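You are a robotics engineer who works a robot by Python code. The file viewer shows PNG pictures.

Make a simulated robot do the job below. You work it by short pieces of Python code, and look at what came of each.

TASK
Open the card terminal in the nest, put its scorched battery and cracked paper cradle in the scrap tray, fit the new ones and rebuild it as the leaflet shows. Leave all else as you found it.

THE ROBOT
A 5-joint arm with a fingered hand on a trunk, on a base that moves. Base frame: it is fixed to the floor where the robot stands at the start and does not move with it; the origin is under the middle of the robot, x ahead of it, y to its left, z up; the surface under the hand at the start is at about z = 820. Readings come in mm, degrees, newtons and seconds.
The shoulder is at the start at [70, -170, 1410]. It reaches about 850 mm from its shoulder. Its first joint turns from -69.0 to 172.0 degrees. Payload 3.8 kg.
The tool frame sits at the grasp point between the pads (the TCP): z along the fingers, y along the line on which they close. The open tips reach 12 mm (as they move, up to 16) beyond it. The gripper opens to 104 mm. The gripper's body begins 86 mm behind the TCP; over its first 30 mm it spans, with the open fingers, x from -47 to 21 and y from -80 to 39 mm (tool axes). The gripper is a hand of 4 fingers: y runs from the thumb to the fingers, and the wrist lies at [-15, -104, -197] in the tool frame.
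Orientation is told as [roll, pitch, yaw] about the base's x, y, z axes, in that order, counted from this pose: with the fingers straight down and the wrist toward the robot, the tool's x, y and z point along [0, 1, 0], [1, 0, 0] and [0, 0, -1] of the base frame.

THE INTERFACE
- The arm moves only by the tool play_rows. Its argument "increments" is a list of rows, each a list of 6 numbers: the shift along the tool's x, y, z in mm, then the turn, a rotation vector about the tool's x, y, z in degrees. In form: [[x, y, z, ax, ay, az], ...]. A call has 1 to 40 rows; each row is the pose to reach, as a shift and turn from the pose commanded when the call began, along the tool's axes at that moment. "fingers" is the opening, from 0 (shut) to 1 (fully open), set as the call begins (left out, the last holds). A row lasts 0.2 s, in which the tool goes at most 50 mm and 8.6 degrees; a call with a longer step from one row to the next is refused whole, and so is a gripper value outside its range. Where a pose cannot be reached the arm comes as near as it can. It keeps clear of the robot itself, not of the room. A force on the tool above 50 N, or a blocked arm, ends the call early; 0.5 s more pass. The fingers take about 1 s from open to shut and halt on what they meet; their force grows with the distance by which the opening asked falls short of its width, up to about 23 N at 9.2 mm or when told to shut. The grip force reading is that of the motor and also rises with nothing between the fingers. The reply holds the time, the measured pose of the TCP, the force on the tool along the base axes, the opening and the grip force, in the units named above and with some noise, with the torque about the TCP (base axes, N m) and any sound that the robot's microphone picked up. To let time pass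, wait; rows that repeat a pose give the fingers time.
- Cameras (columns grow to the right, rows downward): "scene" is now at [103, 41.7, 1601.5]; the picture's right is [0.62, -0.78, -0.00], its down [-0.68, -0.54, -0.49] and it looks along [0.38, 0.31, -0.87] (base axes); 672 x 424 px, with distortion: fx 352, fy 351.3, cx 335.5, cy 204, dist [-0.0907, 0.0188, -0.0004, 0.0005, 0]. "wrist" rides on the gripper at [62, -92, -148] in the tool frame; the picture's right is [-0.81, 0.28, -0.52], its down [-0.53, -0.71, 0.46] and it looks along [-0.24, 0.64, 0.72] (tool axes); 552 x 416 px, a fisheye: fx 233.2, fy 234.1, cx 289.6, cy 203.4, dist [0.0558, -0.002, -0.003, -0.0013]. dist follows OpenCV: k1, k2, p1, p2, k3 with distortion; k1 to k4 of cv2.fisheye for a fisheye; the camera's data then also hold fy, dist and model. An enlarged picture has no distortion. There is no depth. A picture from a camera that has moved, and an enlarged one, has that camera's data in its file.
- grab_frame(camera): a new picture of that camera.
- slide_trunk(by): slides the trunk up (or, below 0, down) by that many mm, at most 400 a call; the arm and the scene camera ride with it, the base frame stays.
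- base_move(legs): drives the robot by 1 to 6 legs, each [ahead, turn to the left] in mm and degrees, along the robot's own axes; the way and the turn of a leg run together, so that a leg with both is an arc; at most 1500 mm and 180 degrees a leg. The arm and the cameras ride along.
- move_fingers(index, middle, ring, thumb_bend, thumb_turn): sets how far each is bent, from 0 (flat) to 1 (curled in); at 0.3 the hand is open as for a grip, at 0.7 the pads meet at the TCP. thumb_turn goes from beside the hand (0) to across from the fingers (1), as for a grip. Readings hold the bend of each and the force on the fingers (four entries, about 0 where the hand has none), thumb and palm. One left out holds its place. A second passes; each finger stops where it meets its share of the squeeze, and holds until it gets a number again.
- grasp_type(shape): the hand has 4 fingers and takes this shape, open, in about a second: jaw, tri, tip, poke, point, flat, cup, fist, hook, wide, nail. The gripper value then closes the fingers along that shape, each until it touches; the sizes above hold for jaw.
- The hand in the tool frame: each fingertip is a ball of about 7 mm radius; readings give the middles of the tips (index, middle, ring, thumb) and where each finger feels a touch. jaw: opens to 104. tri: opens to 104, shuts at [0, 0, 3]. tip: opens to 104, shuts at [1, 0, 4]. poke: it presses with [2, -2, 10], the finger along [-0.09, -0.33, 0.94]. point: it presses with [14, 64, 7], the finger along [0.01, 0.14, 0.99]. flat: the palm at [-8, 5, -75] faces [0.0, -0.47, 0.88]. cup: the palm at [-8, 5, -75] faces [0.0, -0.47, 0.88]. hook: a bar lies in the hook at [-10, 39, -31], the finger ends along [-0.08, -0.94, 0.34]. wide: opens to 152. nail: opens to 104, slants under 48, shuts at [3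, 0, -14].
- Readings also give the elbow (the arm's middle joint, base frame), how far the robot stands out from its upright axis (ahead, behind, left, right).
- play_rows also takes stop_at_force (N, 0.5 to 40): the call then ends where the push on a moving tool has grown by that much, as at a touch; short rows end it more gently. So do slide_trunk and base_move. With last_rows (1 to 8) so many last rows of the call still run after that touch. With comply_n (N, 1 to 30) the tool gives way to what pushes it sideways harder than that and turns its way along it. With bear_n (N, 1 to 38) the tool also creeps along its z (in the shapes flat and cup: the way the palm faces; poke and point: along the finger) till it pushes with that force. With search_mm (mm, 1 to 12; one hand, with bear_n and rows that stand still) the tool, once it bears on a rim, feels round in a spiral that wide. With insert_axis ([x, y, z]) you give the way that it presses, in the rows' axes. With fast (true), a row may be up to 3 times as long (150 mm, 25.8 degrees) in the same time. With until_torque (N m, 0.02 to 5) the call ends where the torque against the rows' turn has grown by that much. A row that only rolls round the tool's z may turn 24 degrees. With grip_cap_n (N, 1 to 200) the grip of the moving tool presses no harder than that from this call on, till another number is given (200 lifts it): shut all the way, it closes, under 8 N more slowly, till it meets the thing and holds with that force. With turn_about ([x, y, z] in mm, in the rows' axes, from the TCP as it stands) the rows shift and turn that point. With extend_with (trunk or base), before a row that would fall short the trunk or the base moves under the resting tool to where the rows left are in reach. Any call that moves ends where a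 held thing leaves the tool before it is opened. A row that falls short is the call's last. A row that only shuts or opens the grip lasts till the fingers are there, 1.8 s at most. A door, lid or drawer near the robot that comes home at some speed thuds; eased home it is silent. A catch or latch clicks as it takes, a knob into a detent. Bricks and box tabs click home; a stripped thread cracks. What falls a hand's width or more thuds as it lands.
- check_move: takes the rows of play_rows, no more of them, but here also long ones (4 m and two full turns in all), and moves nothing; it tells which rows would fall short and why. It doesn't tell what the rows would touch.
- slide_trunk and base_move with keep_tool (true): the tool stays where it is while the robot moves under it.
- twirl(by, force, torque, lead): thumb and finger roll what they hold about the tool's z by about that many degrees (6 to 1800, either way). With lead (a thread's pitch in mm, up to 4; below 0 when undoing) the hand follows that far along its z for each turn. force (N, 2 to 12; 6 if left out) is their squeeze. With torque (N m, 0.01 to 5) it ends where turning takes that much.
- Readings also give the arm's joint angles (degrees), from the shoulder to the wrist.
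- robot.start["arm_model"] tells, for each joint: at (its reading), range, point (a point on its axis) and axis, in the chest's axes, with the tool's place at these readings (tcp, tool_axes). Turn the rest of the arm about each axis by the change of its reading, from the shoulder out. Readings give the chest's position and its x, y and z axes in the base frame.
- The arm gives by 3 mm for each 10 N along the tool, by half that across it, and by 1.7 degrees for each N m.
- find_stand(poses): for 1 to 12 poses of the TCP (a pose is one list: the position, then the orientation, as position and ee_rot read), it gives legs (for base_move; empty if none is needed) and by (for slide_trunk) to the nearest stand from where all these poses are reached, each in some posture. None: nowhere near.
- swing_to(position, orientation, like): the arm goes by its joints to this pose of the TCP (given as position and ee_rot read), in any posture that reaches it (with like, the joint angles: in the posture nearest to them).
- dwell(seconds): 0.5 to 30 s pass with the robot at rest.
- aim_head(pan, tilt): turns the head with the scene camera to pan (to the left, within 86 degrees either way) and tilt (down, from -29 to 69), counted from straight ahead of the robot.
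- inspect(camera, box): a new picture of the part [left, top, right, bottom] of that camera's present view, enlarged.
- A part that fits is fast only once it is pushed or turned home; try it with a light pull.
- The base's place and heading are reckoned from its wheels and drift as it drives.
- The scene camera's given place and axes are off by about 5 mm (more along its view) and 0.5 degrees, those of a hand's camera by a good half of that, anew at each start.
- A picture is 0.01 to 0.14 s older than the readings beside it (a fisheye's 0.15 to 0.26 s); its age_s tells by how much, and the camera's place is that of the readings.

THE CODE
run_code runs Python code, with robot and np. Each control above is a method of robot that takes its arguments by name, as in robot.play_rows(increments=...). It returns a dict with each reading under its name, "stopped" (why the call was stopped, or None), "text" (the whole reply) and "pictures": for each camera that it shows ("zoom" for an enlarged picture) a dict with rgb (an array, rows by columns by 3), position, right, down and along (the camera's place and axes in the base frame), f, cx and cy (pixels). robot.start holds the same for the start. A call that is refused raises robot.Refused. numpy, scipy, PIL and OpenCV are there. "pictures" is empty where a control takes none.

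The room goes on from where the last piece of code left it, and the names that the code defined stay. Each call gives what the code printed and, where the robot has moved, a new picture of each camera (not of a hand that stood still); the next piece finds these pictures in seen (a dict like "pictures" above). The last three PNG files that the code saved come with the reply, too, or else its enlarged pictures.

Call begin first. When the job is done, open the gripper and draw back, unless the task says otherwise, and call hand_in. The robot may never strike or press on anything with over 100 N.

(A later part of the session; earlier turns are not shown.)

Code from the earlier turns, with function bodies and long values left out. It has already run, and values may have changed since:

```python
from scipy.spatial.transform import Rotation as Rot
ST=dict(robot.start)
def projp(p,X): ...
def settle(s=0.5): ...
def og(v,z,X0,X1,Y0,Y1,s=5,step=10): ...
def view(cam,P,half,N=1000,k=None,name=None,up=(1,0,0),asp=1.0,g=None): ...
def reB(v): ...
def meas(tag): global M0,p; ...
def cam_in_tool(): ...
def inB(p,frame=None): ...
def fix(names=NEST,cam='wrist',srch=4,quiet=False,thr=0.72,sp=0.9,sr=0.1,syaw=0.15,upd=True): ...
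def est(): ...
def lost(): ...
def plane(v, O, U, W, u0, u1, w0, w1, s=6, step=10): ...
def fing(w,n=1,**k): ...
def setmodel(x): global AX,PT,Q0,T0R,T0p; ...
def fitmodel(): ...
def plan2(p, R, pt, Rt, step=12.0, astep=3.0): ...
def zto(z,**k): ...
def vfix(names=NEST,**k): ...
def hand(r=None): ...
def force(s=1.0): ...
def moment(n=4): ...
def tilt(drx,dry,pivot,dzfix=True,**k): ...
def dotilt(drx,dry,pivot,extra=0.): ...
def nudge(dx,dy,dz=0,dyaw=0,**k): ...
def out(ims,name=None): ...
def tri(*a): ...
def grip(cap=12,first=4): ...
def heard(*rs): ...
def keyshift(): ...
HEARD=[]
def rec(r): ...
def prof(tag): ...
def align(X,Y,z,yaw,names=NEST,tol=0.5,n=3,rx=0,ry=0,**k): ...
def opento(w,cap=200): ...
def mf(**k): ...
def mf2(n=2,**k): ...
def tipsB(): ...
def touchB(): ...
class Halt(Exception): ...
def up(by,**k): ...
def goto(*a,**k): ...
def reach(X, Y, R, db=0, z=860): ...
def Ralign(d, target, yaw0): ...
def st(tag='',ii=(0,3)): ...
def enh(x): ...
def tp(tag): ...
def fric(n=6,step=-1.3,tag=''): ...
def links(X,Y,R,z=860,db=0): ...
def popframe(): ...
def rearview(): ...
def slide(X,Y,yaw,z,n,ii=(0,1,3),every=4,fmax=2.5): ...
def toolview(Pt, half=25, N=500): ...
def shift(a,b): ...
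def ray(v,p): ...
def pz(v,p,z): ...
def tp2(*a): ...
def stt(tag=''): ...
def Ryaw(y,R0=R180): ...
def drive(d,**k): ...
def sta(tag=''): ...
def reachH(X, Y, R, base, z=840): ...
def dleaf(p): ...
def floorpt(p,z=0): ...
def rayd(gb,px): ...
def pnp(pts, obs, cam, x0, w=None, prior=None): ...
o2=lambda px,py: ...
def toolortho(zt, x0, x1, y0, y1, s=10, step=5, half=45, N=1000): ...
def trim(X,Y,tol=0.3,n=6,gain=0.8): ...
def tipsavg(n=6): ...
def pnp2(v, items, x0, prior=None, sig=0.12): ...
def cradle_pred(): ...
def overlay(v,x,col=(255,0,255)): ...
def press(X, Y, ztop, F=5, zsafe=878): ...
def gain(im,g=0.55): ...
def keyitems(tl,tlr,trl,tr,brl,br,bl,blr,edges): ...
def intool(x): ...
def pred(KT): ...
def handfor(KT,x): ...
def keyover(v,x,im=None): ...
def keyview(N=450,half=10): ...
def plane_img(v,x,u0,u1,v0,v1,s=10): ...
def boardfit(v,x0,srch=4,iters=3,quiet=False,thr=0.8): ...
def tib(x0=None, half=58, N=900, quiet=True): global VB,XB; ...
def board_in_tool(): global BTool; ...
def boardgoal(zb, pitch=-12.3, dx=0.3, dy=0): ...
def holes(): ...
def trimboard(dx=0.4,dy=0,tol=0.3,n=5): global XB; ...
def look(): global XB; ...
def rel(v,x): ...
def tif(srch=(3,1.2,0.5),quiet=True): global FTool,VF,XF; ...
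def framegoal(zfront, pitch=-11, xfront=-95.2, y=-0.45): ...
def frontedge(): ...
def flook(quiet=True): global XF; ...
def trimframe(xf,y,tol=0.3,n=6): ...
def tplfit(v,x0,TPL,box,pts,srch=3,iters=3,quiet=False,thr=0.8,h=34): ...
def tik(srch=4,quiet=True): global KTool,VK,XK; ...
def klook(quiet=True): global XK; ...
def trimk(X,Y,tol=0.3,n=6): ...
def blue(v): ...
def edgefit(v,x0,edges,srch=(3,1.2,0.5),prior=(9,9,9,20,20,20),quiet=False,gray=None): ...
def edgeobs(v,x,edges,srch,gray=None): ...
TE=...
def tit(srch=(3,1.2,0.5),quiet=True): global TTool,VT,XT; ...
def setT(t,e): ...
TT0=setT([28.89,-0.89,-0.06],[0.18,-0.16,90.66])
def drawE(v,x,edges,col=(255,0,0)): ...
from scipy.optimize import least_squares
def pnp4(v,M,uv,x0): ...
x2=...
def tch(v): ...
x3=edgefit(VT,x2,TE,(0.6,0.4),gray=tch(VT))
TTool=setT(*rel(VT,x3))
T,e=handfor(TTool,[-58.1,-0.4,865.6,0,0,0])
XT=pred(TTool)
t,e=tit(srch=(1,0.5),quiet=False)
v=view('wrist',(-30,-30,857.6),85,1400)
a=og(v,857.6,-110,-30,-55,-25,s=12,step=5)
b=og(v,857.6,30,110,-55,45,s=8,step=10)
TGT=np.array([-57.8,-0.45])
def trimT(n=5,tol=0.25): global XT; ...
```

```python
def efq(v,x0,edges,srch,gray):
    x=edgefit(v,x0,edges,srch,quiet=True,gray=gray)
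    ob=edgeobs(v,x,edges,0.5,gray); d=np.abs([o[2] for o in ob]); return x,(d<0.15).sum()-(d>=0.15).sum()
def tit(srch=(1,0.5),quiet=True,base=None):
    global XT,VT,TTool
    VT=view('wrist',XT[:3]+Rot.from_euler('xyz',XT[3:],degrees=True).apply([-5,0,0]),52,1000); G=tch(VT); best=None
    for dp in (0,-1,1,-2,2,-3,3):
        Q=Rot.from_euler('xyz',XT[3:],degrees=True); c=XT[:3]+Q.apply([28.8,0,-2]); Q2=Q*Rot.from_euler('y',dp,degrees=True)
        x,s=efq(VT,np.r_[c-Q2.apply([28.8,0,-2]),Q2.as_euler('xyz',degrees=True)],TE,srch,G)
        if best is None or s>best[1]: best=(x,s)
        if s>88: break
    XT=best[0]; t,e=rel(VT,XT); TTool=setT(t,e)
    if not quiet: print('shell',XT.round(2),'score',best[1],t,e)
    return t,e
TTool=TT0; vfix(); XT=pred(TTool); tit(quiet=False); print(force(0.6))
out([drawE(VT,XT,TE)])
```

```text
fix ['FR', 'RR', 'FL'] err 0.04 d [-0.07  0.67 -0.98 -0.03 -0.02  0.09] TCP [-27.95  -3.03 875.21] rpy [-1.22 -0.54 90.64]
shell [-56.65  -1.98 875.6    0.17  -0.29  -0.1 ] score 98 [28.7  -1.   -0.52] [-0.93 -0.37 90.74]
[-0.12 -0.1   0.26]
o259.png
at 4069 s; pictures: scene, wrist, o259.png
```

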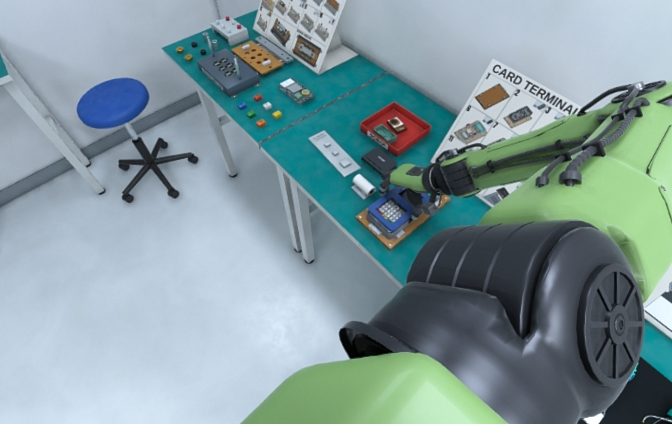

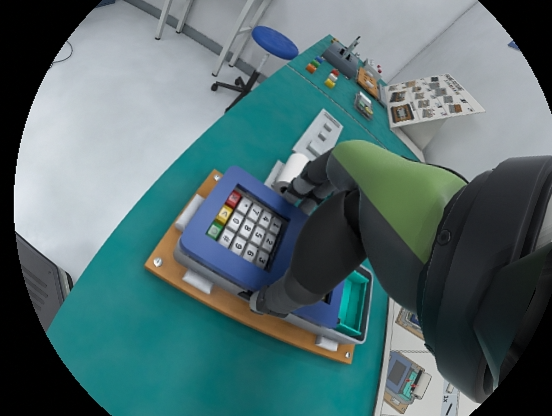

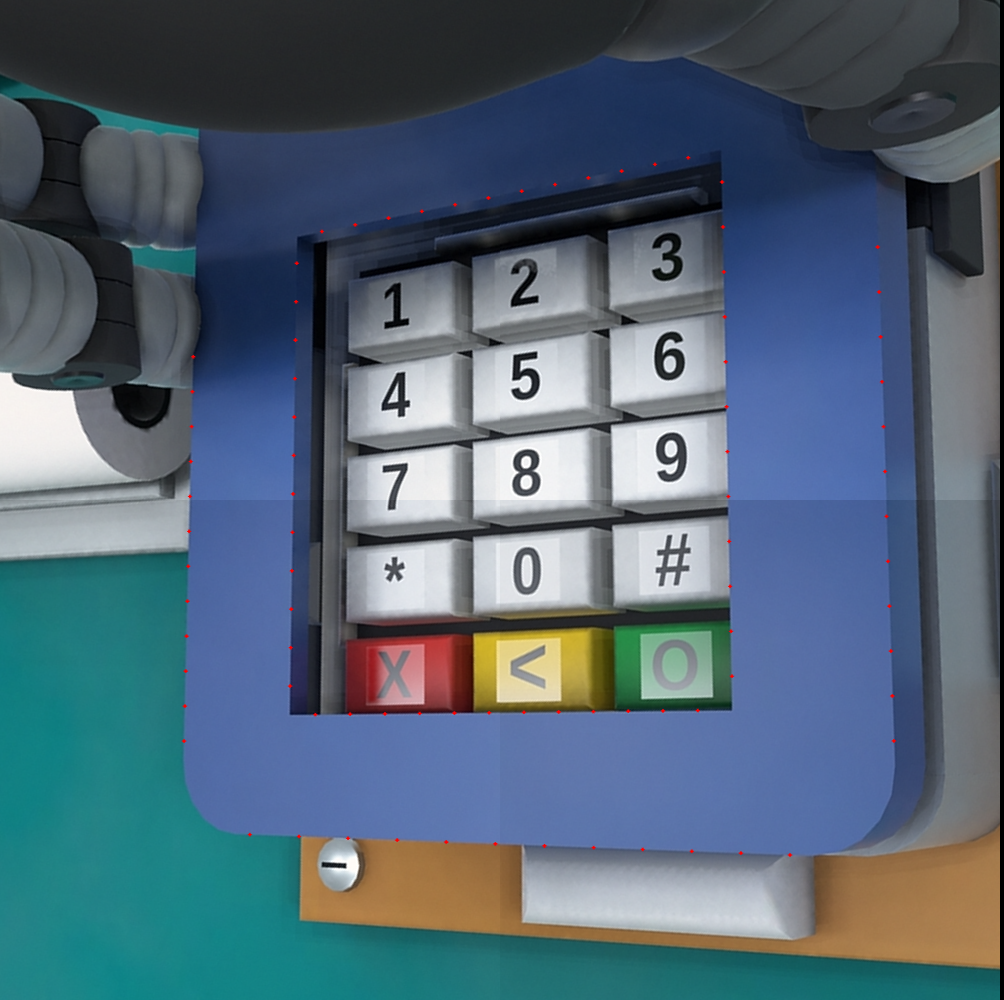

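```python
def trimT(n=5,tol=0.25):
    global XT
    for i in range(n+1):
        vfix(quiet=True); XT=pred(TTool); tit(quiet=False); d=TGT-XT[:2]
        if (np.abs(d).max()<tol and abs(XT[5])<0.25) or i==n: break
        dy=-XT[5]; nudge(d[0]*0.8,(d[1]+np.radians(dy)*28.8)*0.8,0,dy*0.8)
trimT(); print(force(0.6))
out([drawE(VT,XT,TE)])
```

```text
shell [-56.67  -1.97 875.63   0.14  -0.28  -0.11] score 96 [28.72 -0.99 -0.54] [-0.95 -0.41 90.75]
shell [-57.88  -1.03 876.23   0.27  -0.31  -0.12] score 90 [28.72 -1.01 -0.52] [-0.92 -0.38 90.76]
shell [-58.3   -0.68 876.42   0.35  -0.27  -0.11] score 92 [28.72 -0.98 -0.54] [-0.95 -0.39 90.76]
shell [-57.44  -0.89 876.27  -0.07  -0.16   0.24] score 90 [28.69 -1.02 -0.48] [-1.   -0.37 90.7 ]
shell [-56.98   0.35 877.01  -0.05  -0.21   0.24] score 89 [28.69 -1.01 -0.51] [-1.01 -0.37 90.7 ]
shell [-57.65  -0.24 876.28  -0.02  -0.38  -0.38] score 90 [28.7  -1.04 -0.46] [-0.85 -0.34 90.79]
[-0.05 -0.13 -0.5 ]
o260.png
at 4077 s; pictures: scene, wrist, o260.png
```

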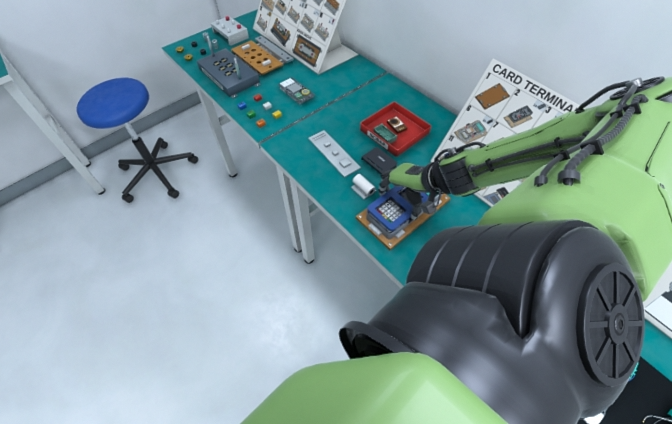

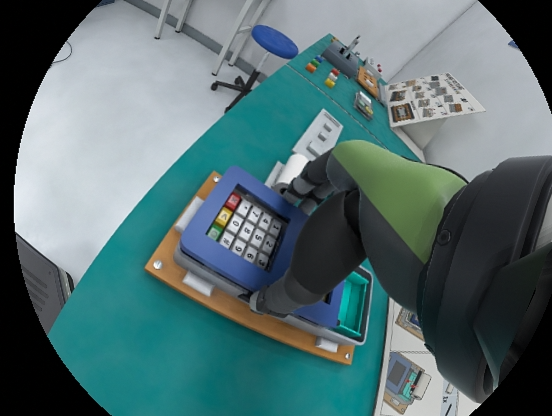

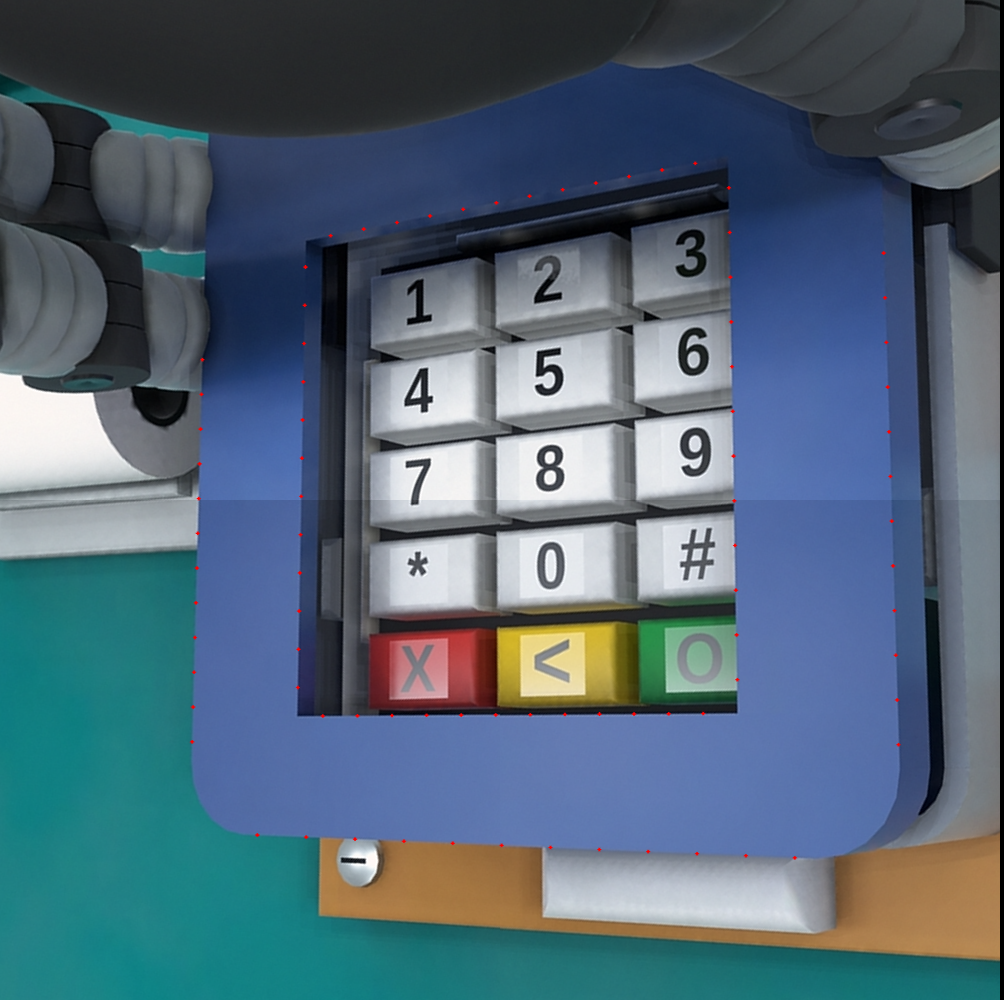

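```python
n=len(HEARD)
r=up(-5,stop_at_force=1.5); print(force(0.6)); vfix(quiet=True); XT=pred(TTool); tit(quiet=False); sta('a'); print(HEARD[n:])
out([drawE(VT,XT,TE)])
```

```text
[ 0.17  0.03 -0.52]
shell [-57.95  -0.55 871.8    0.1   -0.36  -0.36] score 102 [28.7  -0.98 -0.58] [-0.86 -0.4  90.78]
a tcp [-29.3  -1.7 871.4] F [-0.08 -0.04 -0.07] ff [2.4, 3.2, 0.1, 0.0, 5.5, 0.0] tips [[-37.2, 46.3, 867.4], [-20.1, 46.7, 867.5]] touch [[-37.1, 41.5, 867.7], [-21.0, 40.6, 867.5], None, [-28.4, -44.3, 868.3]]
[]
o261.png
at 4080 s; pictures: scene, wrist, o261.png
```

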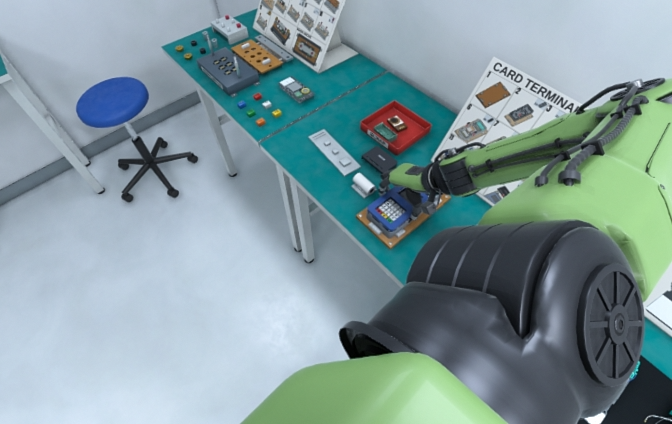

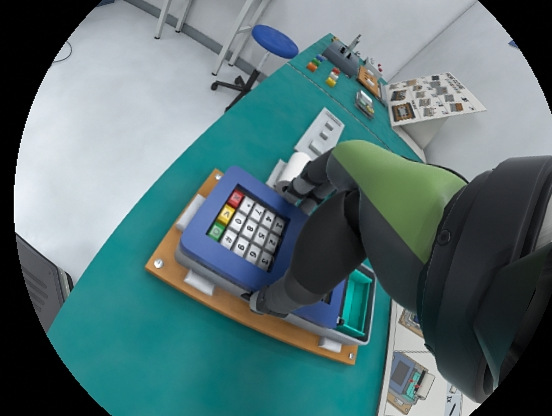

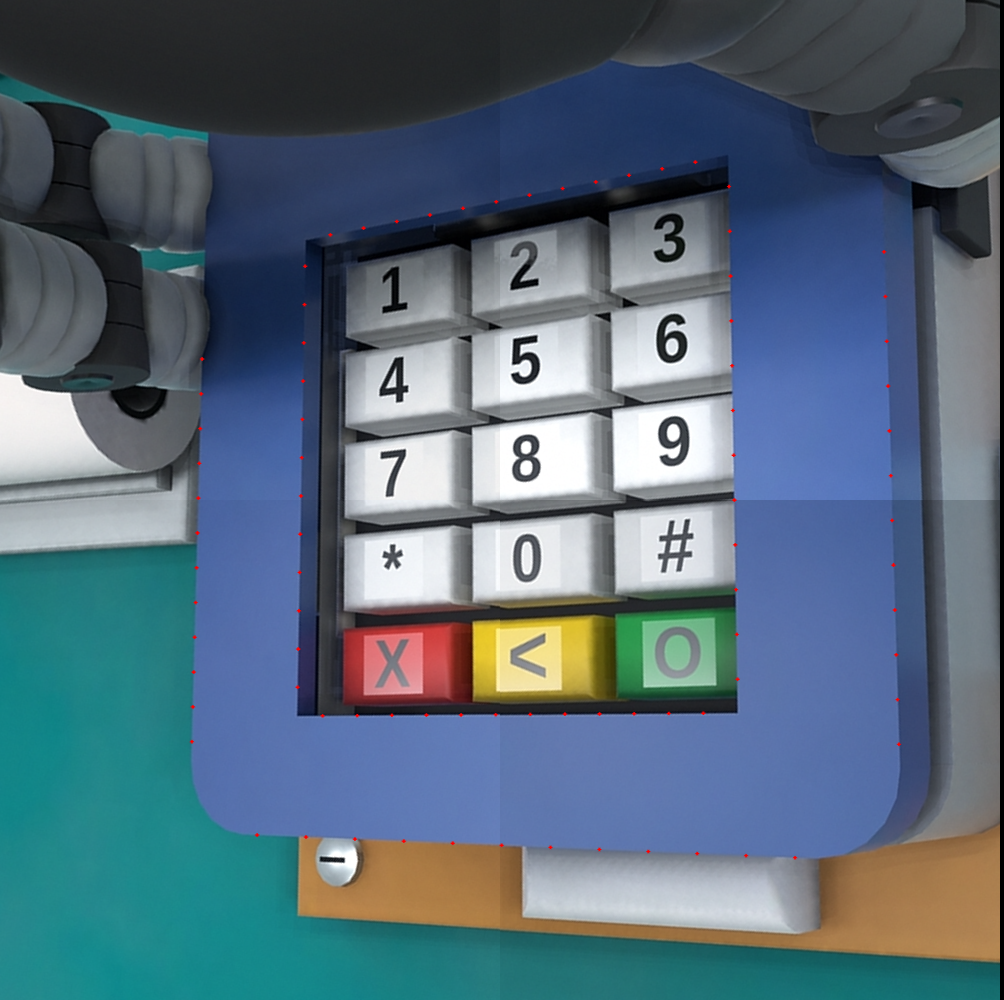

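```python
n=len(HEARD)
for k in range(3):
    r=up(-2,stop_at_force=1.5); f=force(0.6); print(f); vfix(quiet=True); XT=pred(TTool); tit(quiet=False); sta('a'); print(HEARD[n:])
    if r['stopped'] or f[2]>0.8: break
out([drawE(VT,XT,TE)])
```

```text
[-0.2   0.17 -0.43]
shell [-57.59  -0.73 870.04   0.03  -0.33  -0.37] score 103 [28.7  -0.97 -0.58] [-0.9  -0.42 90.78]
a tcp [-28.9  -1.9 869.6] F [-0.23  0.36 -0.62] ff [2.4, 3.2, 0.0, 0.0, 5.6, 0.1] tips [[-36.8, 46.1, 865.6], [-19.7, 46.5, 865.7]] touch [[-37.2, 40.5, 865.6], [-20.5, 40.0, 866.2], None, [-28.9, -44.6, 865.8]]
[]
[ 0.04 -0.2  -0.17]
shell [-57.76  -0.24 867.34  -0.06  -0.29  -0.34] score 102 [28.7  -0.98 -0.55] [-0.93 -0.42 90.77]
a tcp [-29.1  -1.4 866.9] F [ 0.11  0.43 -0.42] ff [2.5, 3.2, 0.0, 0.0, 5.6, 0.0] tips [[-37.0, 46.6, 862.9], [-19.9, 47.0, 862.9]] touch [[-37.7, 41.2, 862.8], [-20.3, 40.5, 864.0], None, [-28.8, -43.6, 863.5]]
[]
[0.26 0.37 0.12]
shell [-57.43  -0.35 865.65  -0.    -0.67  -0.31] score 106 [28.7  -1.02 -0.59] [-0.53 -0.42 90.73]
a tcp [-28.7  -1.5 865.4] F [ 0.29  0.44 -0.03] ff [2.5, 3.3, 0.1, 0.0, 5.6, 0.0] tips [[-36.7, 46.4, 861.4], [-19.6, 46.9, 861.4]] touch [[-37.3, 41.7, 861.3], [-20.4, 40.7, 862.7], None, [-28.8, -43.5, 862.3]]
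[]
o262.png
at 4087 s; pictures: scene, wrist, o262.png
```

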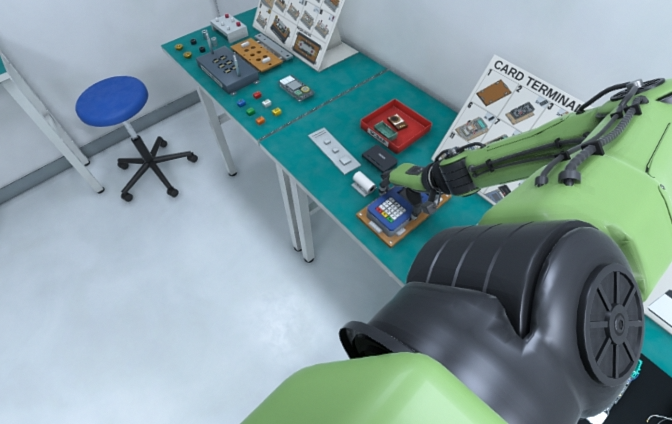

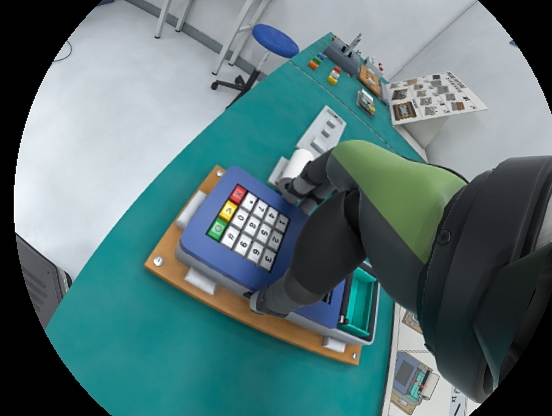

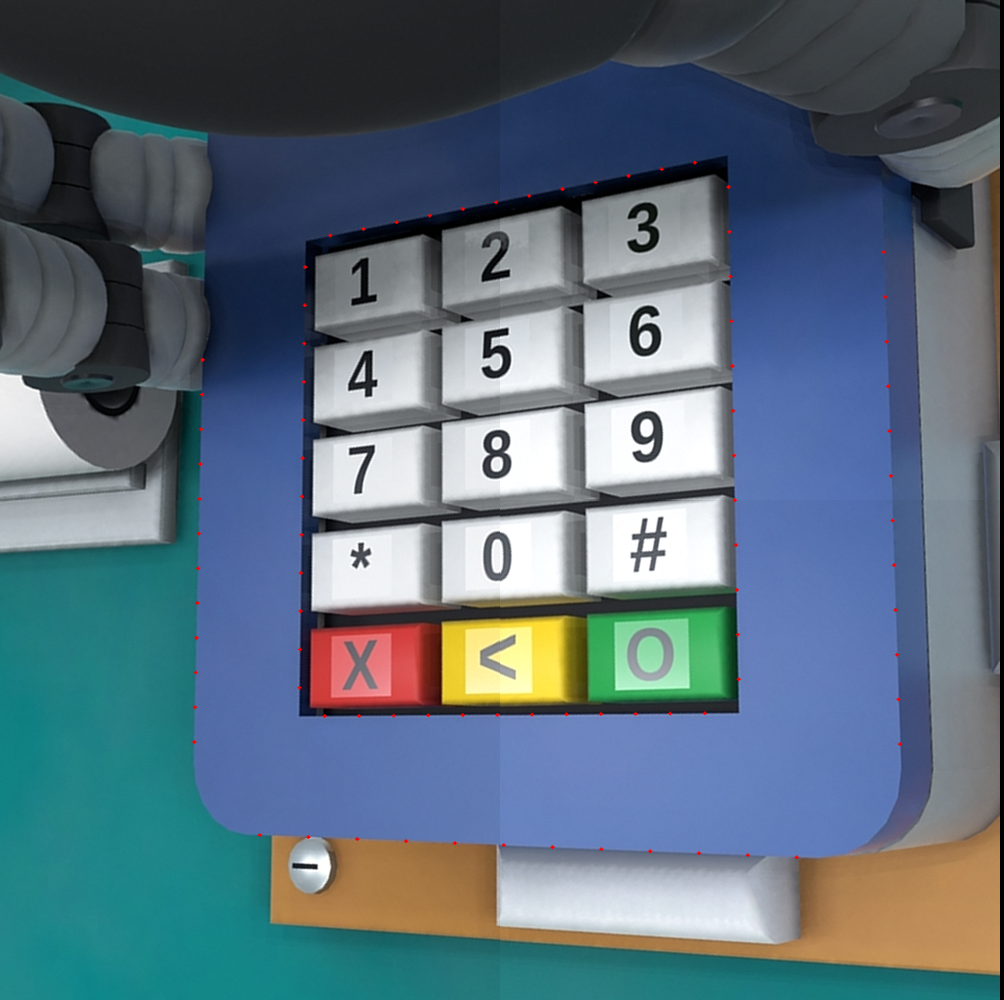

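```python
n=len(HEARD)
r=up(-1.5,stop_at_force=2.5); f=force(0.6); print(f); vfix(quiet=True); XT=pred(TTool); tit(quiet=False); sta('a'); print(HEARD[n:])
out([drawE(VT,XT,TE)])
```

```text
t 4088.4 pos [508.0, 176.5, 863.4] rot [-1.2, -0.5, 97.6] F [0.0, -0.6, 2.0] w 78.0 h 1339.2 q [-52.2, 81.2, 98.0, -11.1, 83.4] stop the force on the tool changed by as much as was asked; the commanded pose is now the measured one
[0.08 0.15 2.34]
shell [-57.93   0.17 864.79   0.35  -0.06  -0.28] score 105 [28.81 -1.26 -0.58] [-1.13 -0.07 90.74]
a tcp [-29.1  -1.2 864.2] F [0.17 0.48 2.39] ff [2.7, 3.3, 0.0, 0.0, 5.5, 0.0] tips [[-37.1, 46.7, 860.2], [-21.5, 46.9, 860.8]] touch [[-37.2, 42.7, 859.6], [-21.4, 41.7, 860.5], None, [-28.6, -42.7, 860.0]]
[]
o263.png
at 4090 s; pictures: scene, wrist, o263.png
```

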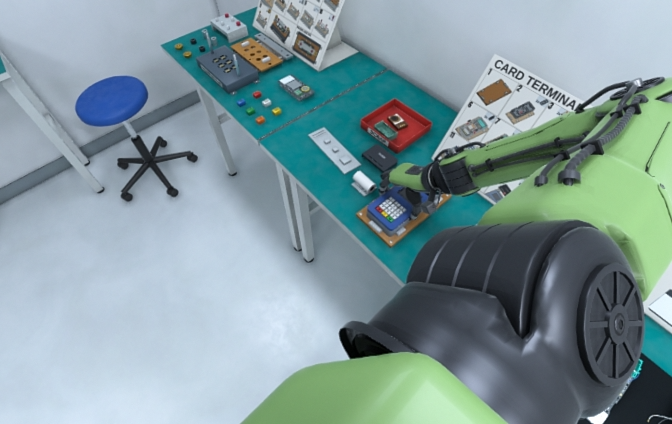

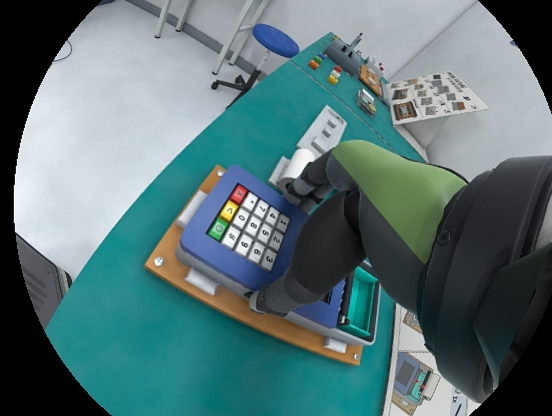

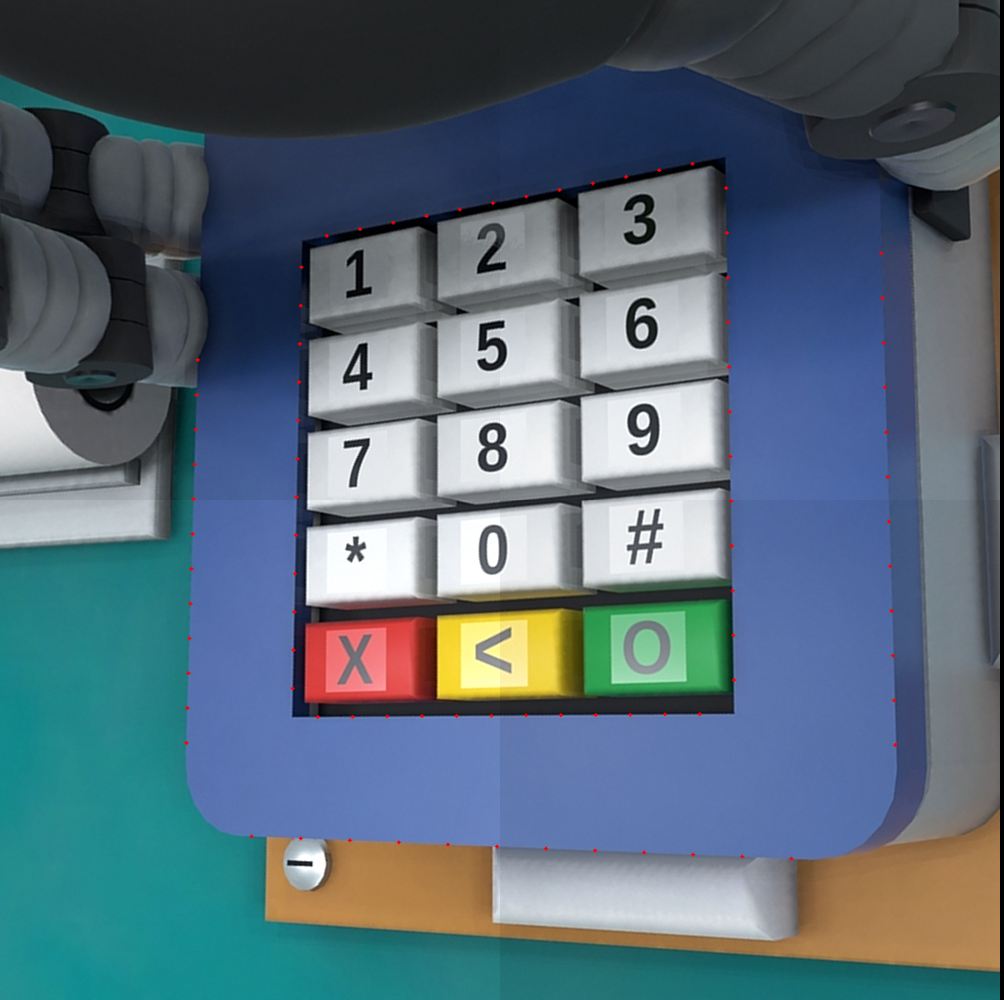

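```python
n=len(HEARD)
up(0.5); opento(96); sta('open'); up(40); vfix(); print(HEARD[n:])
XT=np.array([-57.8,-0.3,865.4,0,0,0.]); t0=TTool; tit(srch=(1.5,0.8,0.5),quiet=False)
v=view('wrist',(-20,-10,860),95,1300); out([v['rgb']])
```

```text
open tcp [-29.1  -1.2 864.7] F [ 0.19 -0.39 -0.19] ff [0.0, 0.1, 0.1, 0.0, 0.0, 0.0] tips [[-38.6, 53.3, 860.6], [-21.4, 53.8, 862.0]] touch []
fix ['FR', 'RR', 'FL'] err 0.03 d [ 0.7   0.14 -0.13 -0.01 -0.04  0.05] TCP [-29.24  -1.74 904.35] rpy [-1.22 -0.29 90.43]
[]
shell [-57.95  -0.02 864.82   0.33  -0.07  -0.37] score 102 [28.77 -1.31 39.5 ] [-1.14  0.04 90.79]
o264.png
at 4095 s; pictures: scene, wrist, o264.png
```

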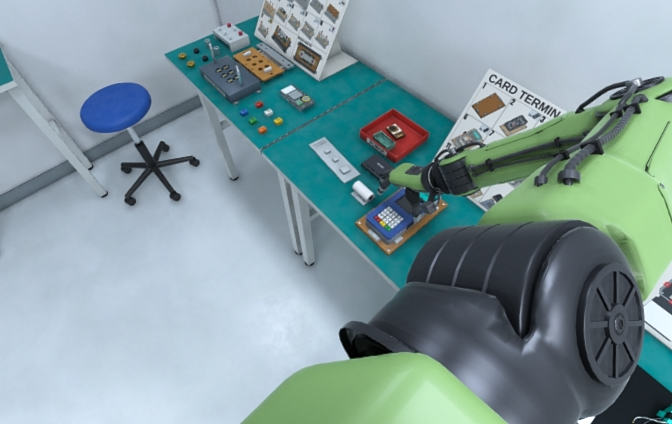

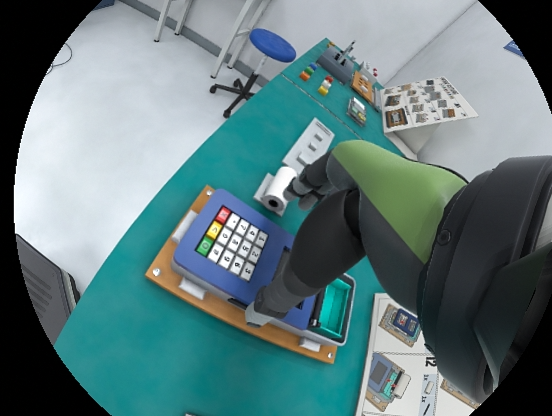

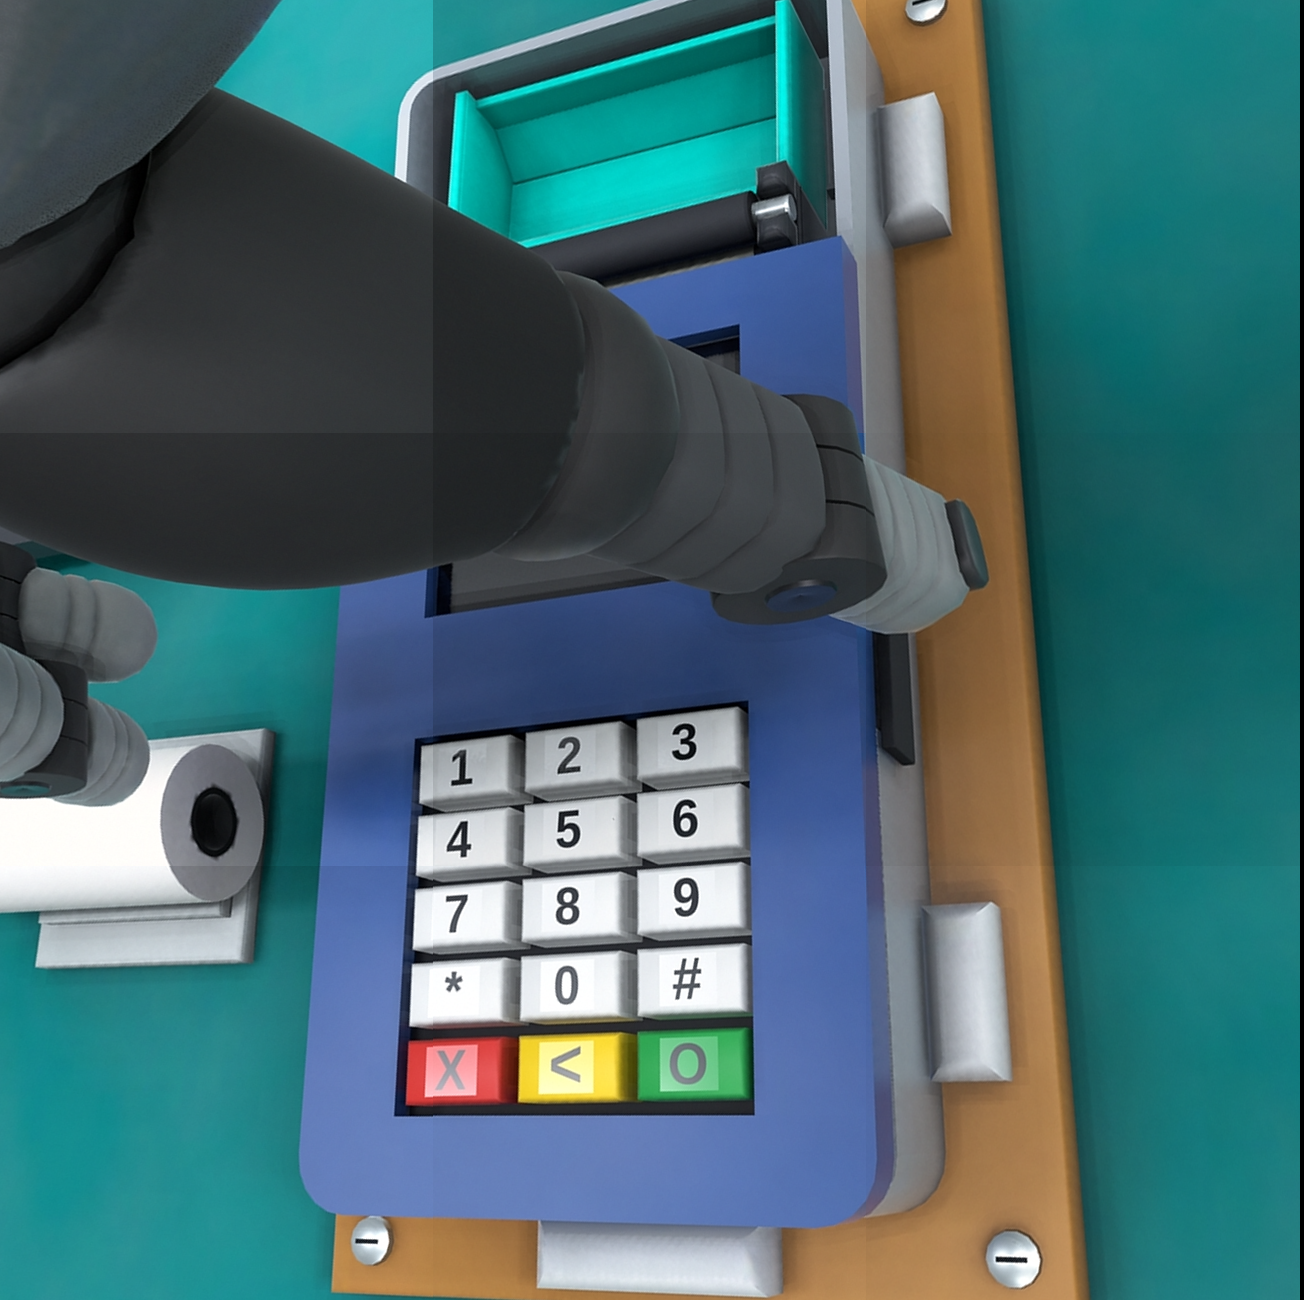

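```python
zto(915); rec(robot.grasp_type(shape='poke')); settle(1); sta('poke')
h=press(-22,-0.3,865,F=6,zsafe=895); print(h)
```

```text
poke tcp [-29.2  -1.7 915. ] F [-0.02 -0.3   0.29] ff [0.0, 0.0, 0.0, 0.0, 0.0, 0.0] tips [[-30.9, -0.8, 911.6], [-21.1, -6.5, 962.0]] touch []
trim [-19.32  -0.68 895.68] [-0.02 -0.29 89.95] steps 0
   >> 4103.7 heard: snap
t 4103.7 pos [518.1, 178.9, 875.1] rot [0.1, -0.3, 97.2] F [1.6, 0.1, 3.9] w 0.2 h 1350.2 q [-52.4, 81.9, 95.5, -8.0, 85.2] stop the force on the tool changed by as much as was asked; the commanded pose is now the measured one
   !! heard: snap
pressed at z 865.6 F [0.25 0.05 0.57] touch [] heard [(4103.7, 'heard: snap')]
[(4103.7, 'heard: snap')]
at 4104 s; pictures: scene, wrist, 11242_zoom.png, 11243_zoom.png, 11244_zoom.png
```

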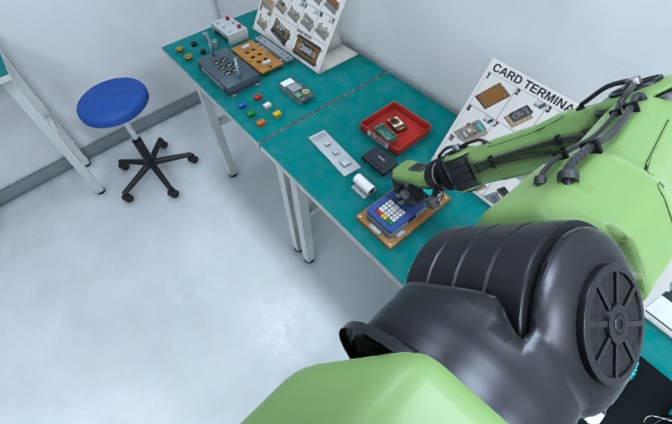

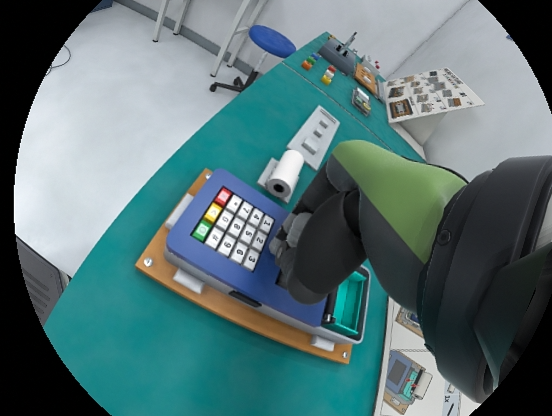

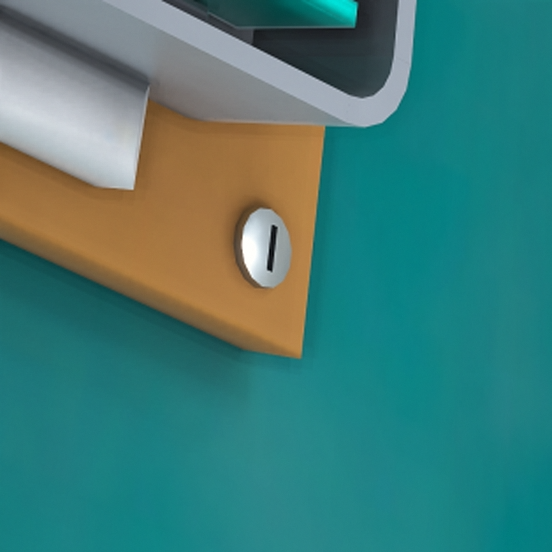

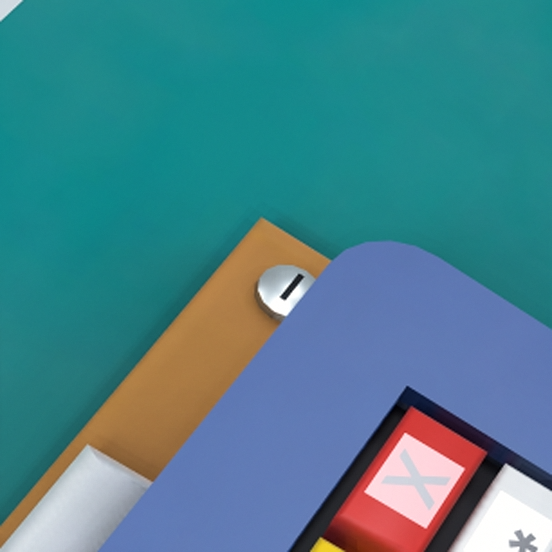

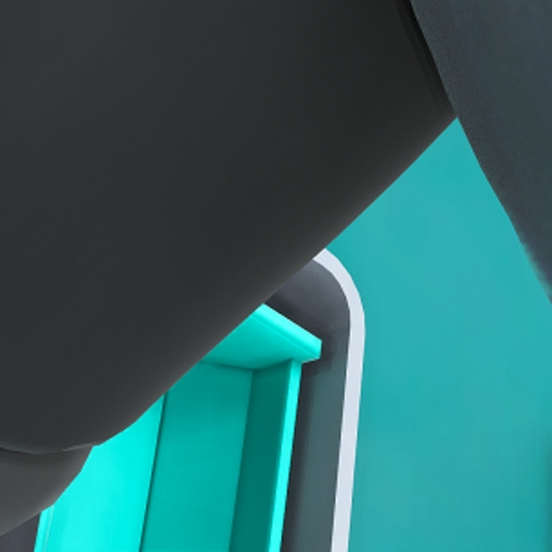

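```python
up(40); vfix(); XT=np.array([-57.8,-0.3,865.4,0,0,0.]); tit(srch=(1.5,0.8,0.5),quiet=False)
goto(10,0,925,90); vfix()
v=view('wrist',(-33,112,845),55,900); v2=view('wrist',(200,-130,900),170,950)
out([v['rgb'],v2['rgb']])
```

```text
fix ['FR', 'RR', 'FL'] err 0.04 d [-0.66  0.49 -0.23 -0.03 -0.01 -0.07] TCP [-19.76   0.09 915.1 ] rpy [-0.01 -0.24 89.96]
shell [-57.87  -0.1  864.97   0.31  -0.1   -0.44] score 102 [38.2   0.75 50.05] [ 0.1   0.07 90.4 ]
fix ['FR', 'RR'] err 0.01 d [-0.15  0.54 -0.16  0.03  0.02 -0.05] TCP [ 10.61   0.34 926.01] rpy [-0.06 -0.2  89.94]
o265.png
at 4108 s; pictures: scene, wrist, o265.png
```

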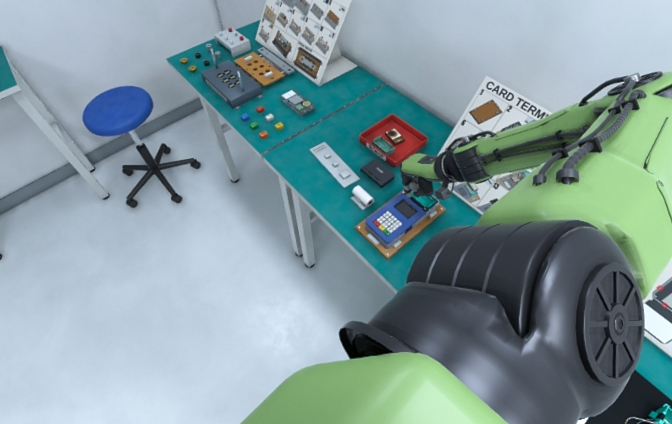

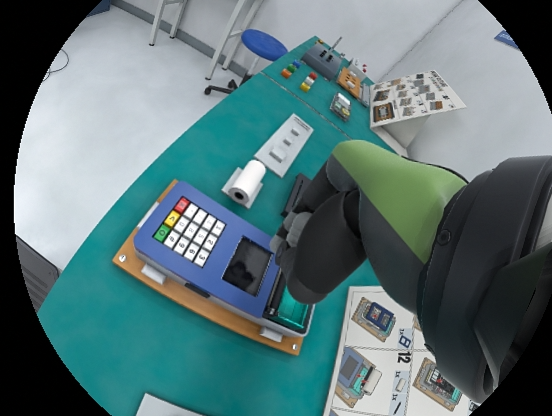

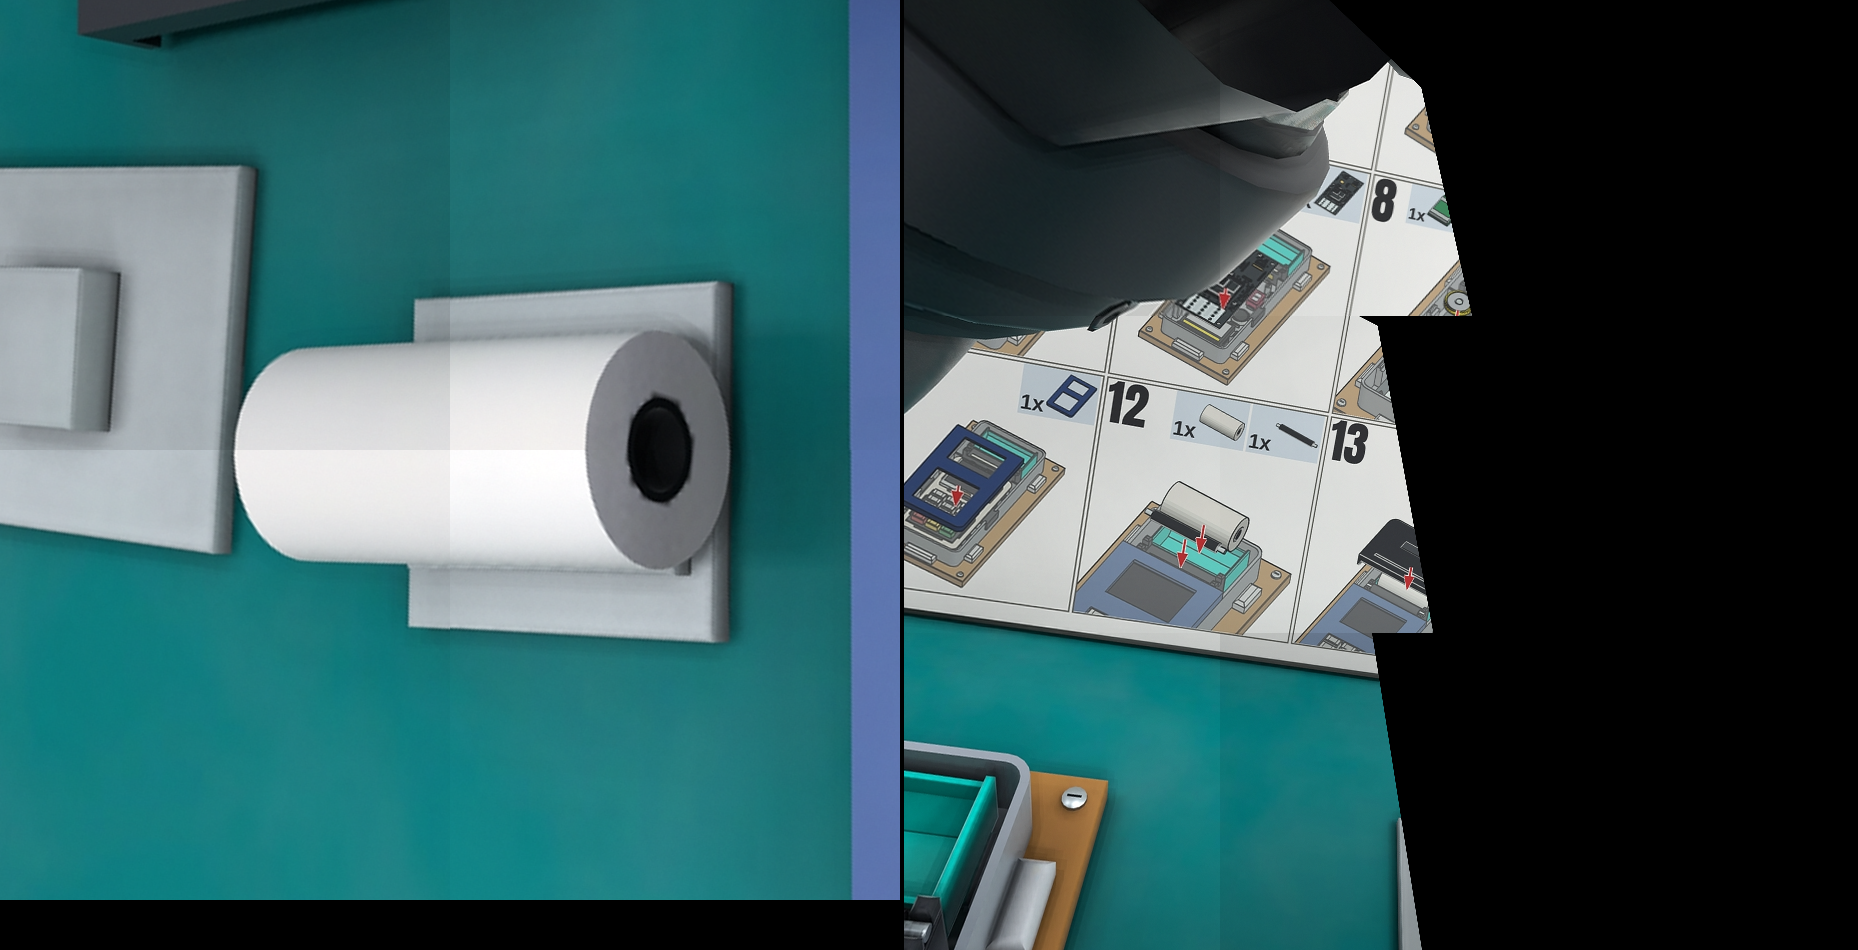

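```python
rec(robot.grasp_type(shape='tip')); opento(76); print(ST['fingertips'],ST['opening'] if 'opening' in ST else '')
goto(-33.5,112.5,900,90,step=20); vfix(); sta('over roll')
v=view('wrist',(-33.5,105,840),50,1000); out([v['rgb']])
```

```text
[[-0.5, 45.9, 3.6], [-9.1, -4.6, -46.8], [-24.4, -7.4, -56.3], [-0.4, -46.7, 2.8]] 
fix ['FR', 'FL', 'RL'] err 0.02 d [-0.78  0.25 -0.44 -0.01  0.11  0.01] TCP [-34.05 112.32 898.8 ] rpy [ 0.38  0.25 89.99]
over roll tcp [-34.1 112.3 898.8] F [-0.3  -0.04 -0.2 ] ff [0.1, 0.0, 0.0, 0.0, 0.1, 0.1] tips [[-33.6, 158.2, 895.0], [-24.6, 107.9, 945.6]] touch []
o266.png
at 4116 s; pictures: scene, wrist, o266.png
```

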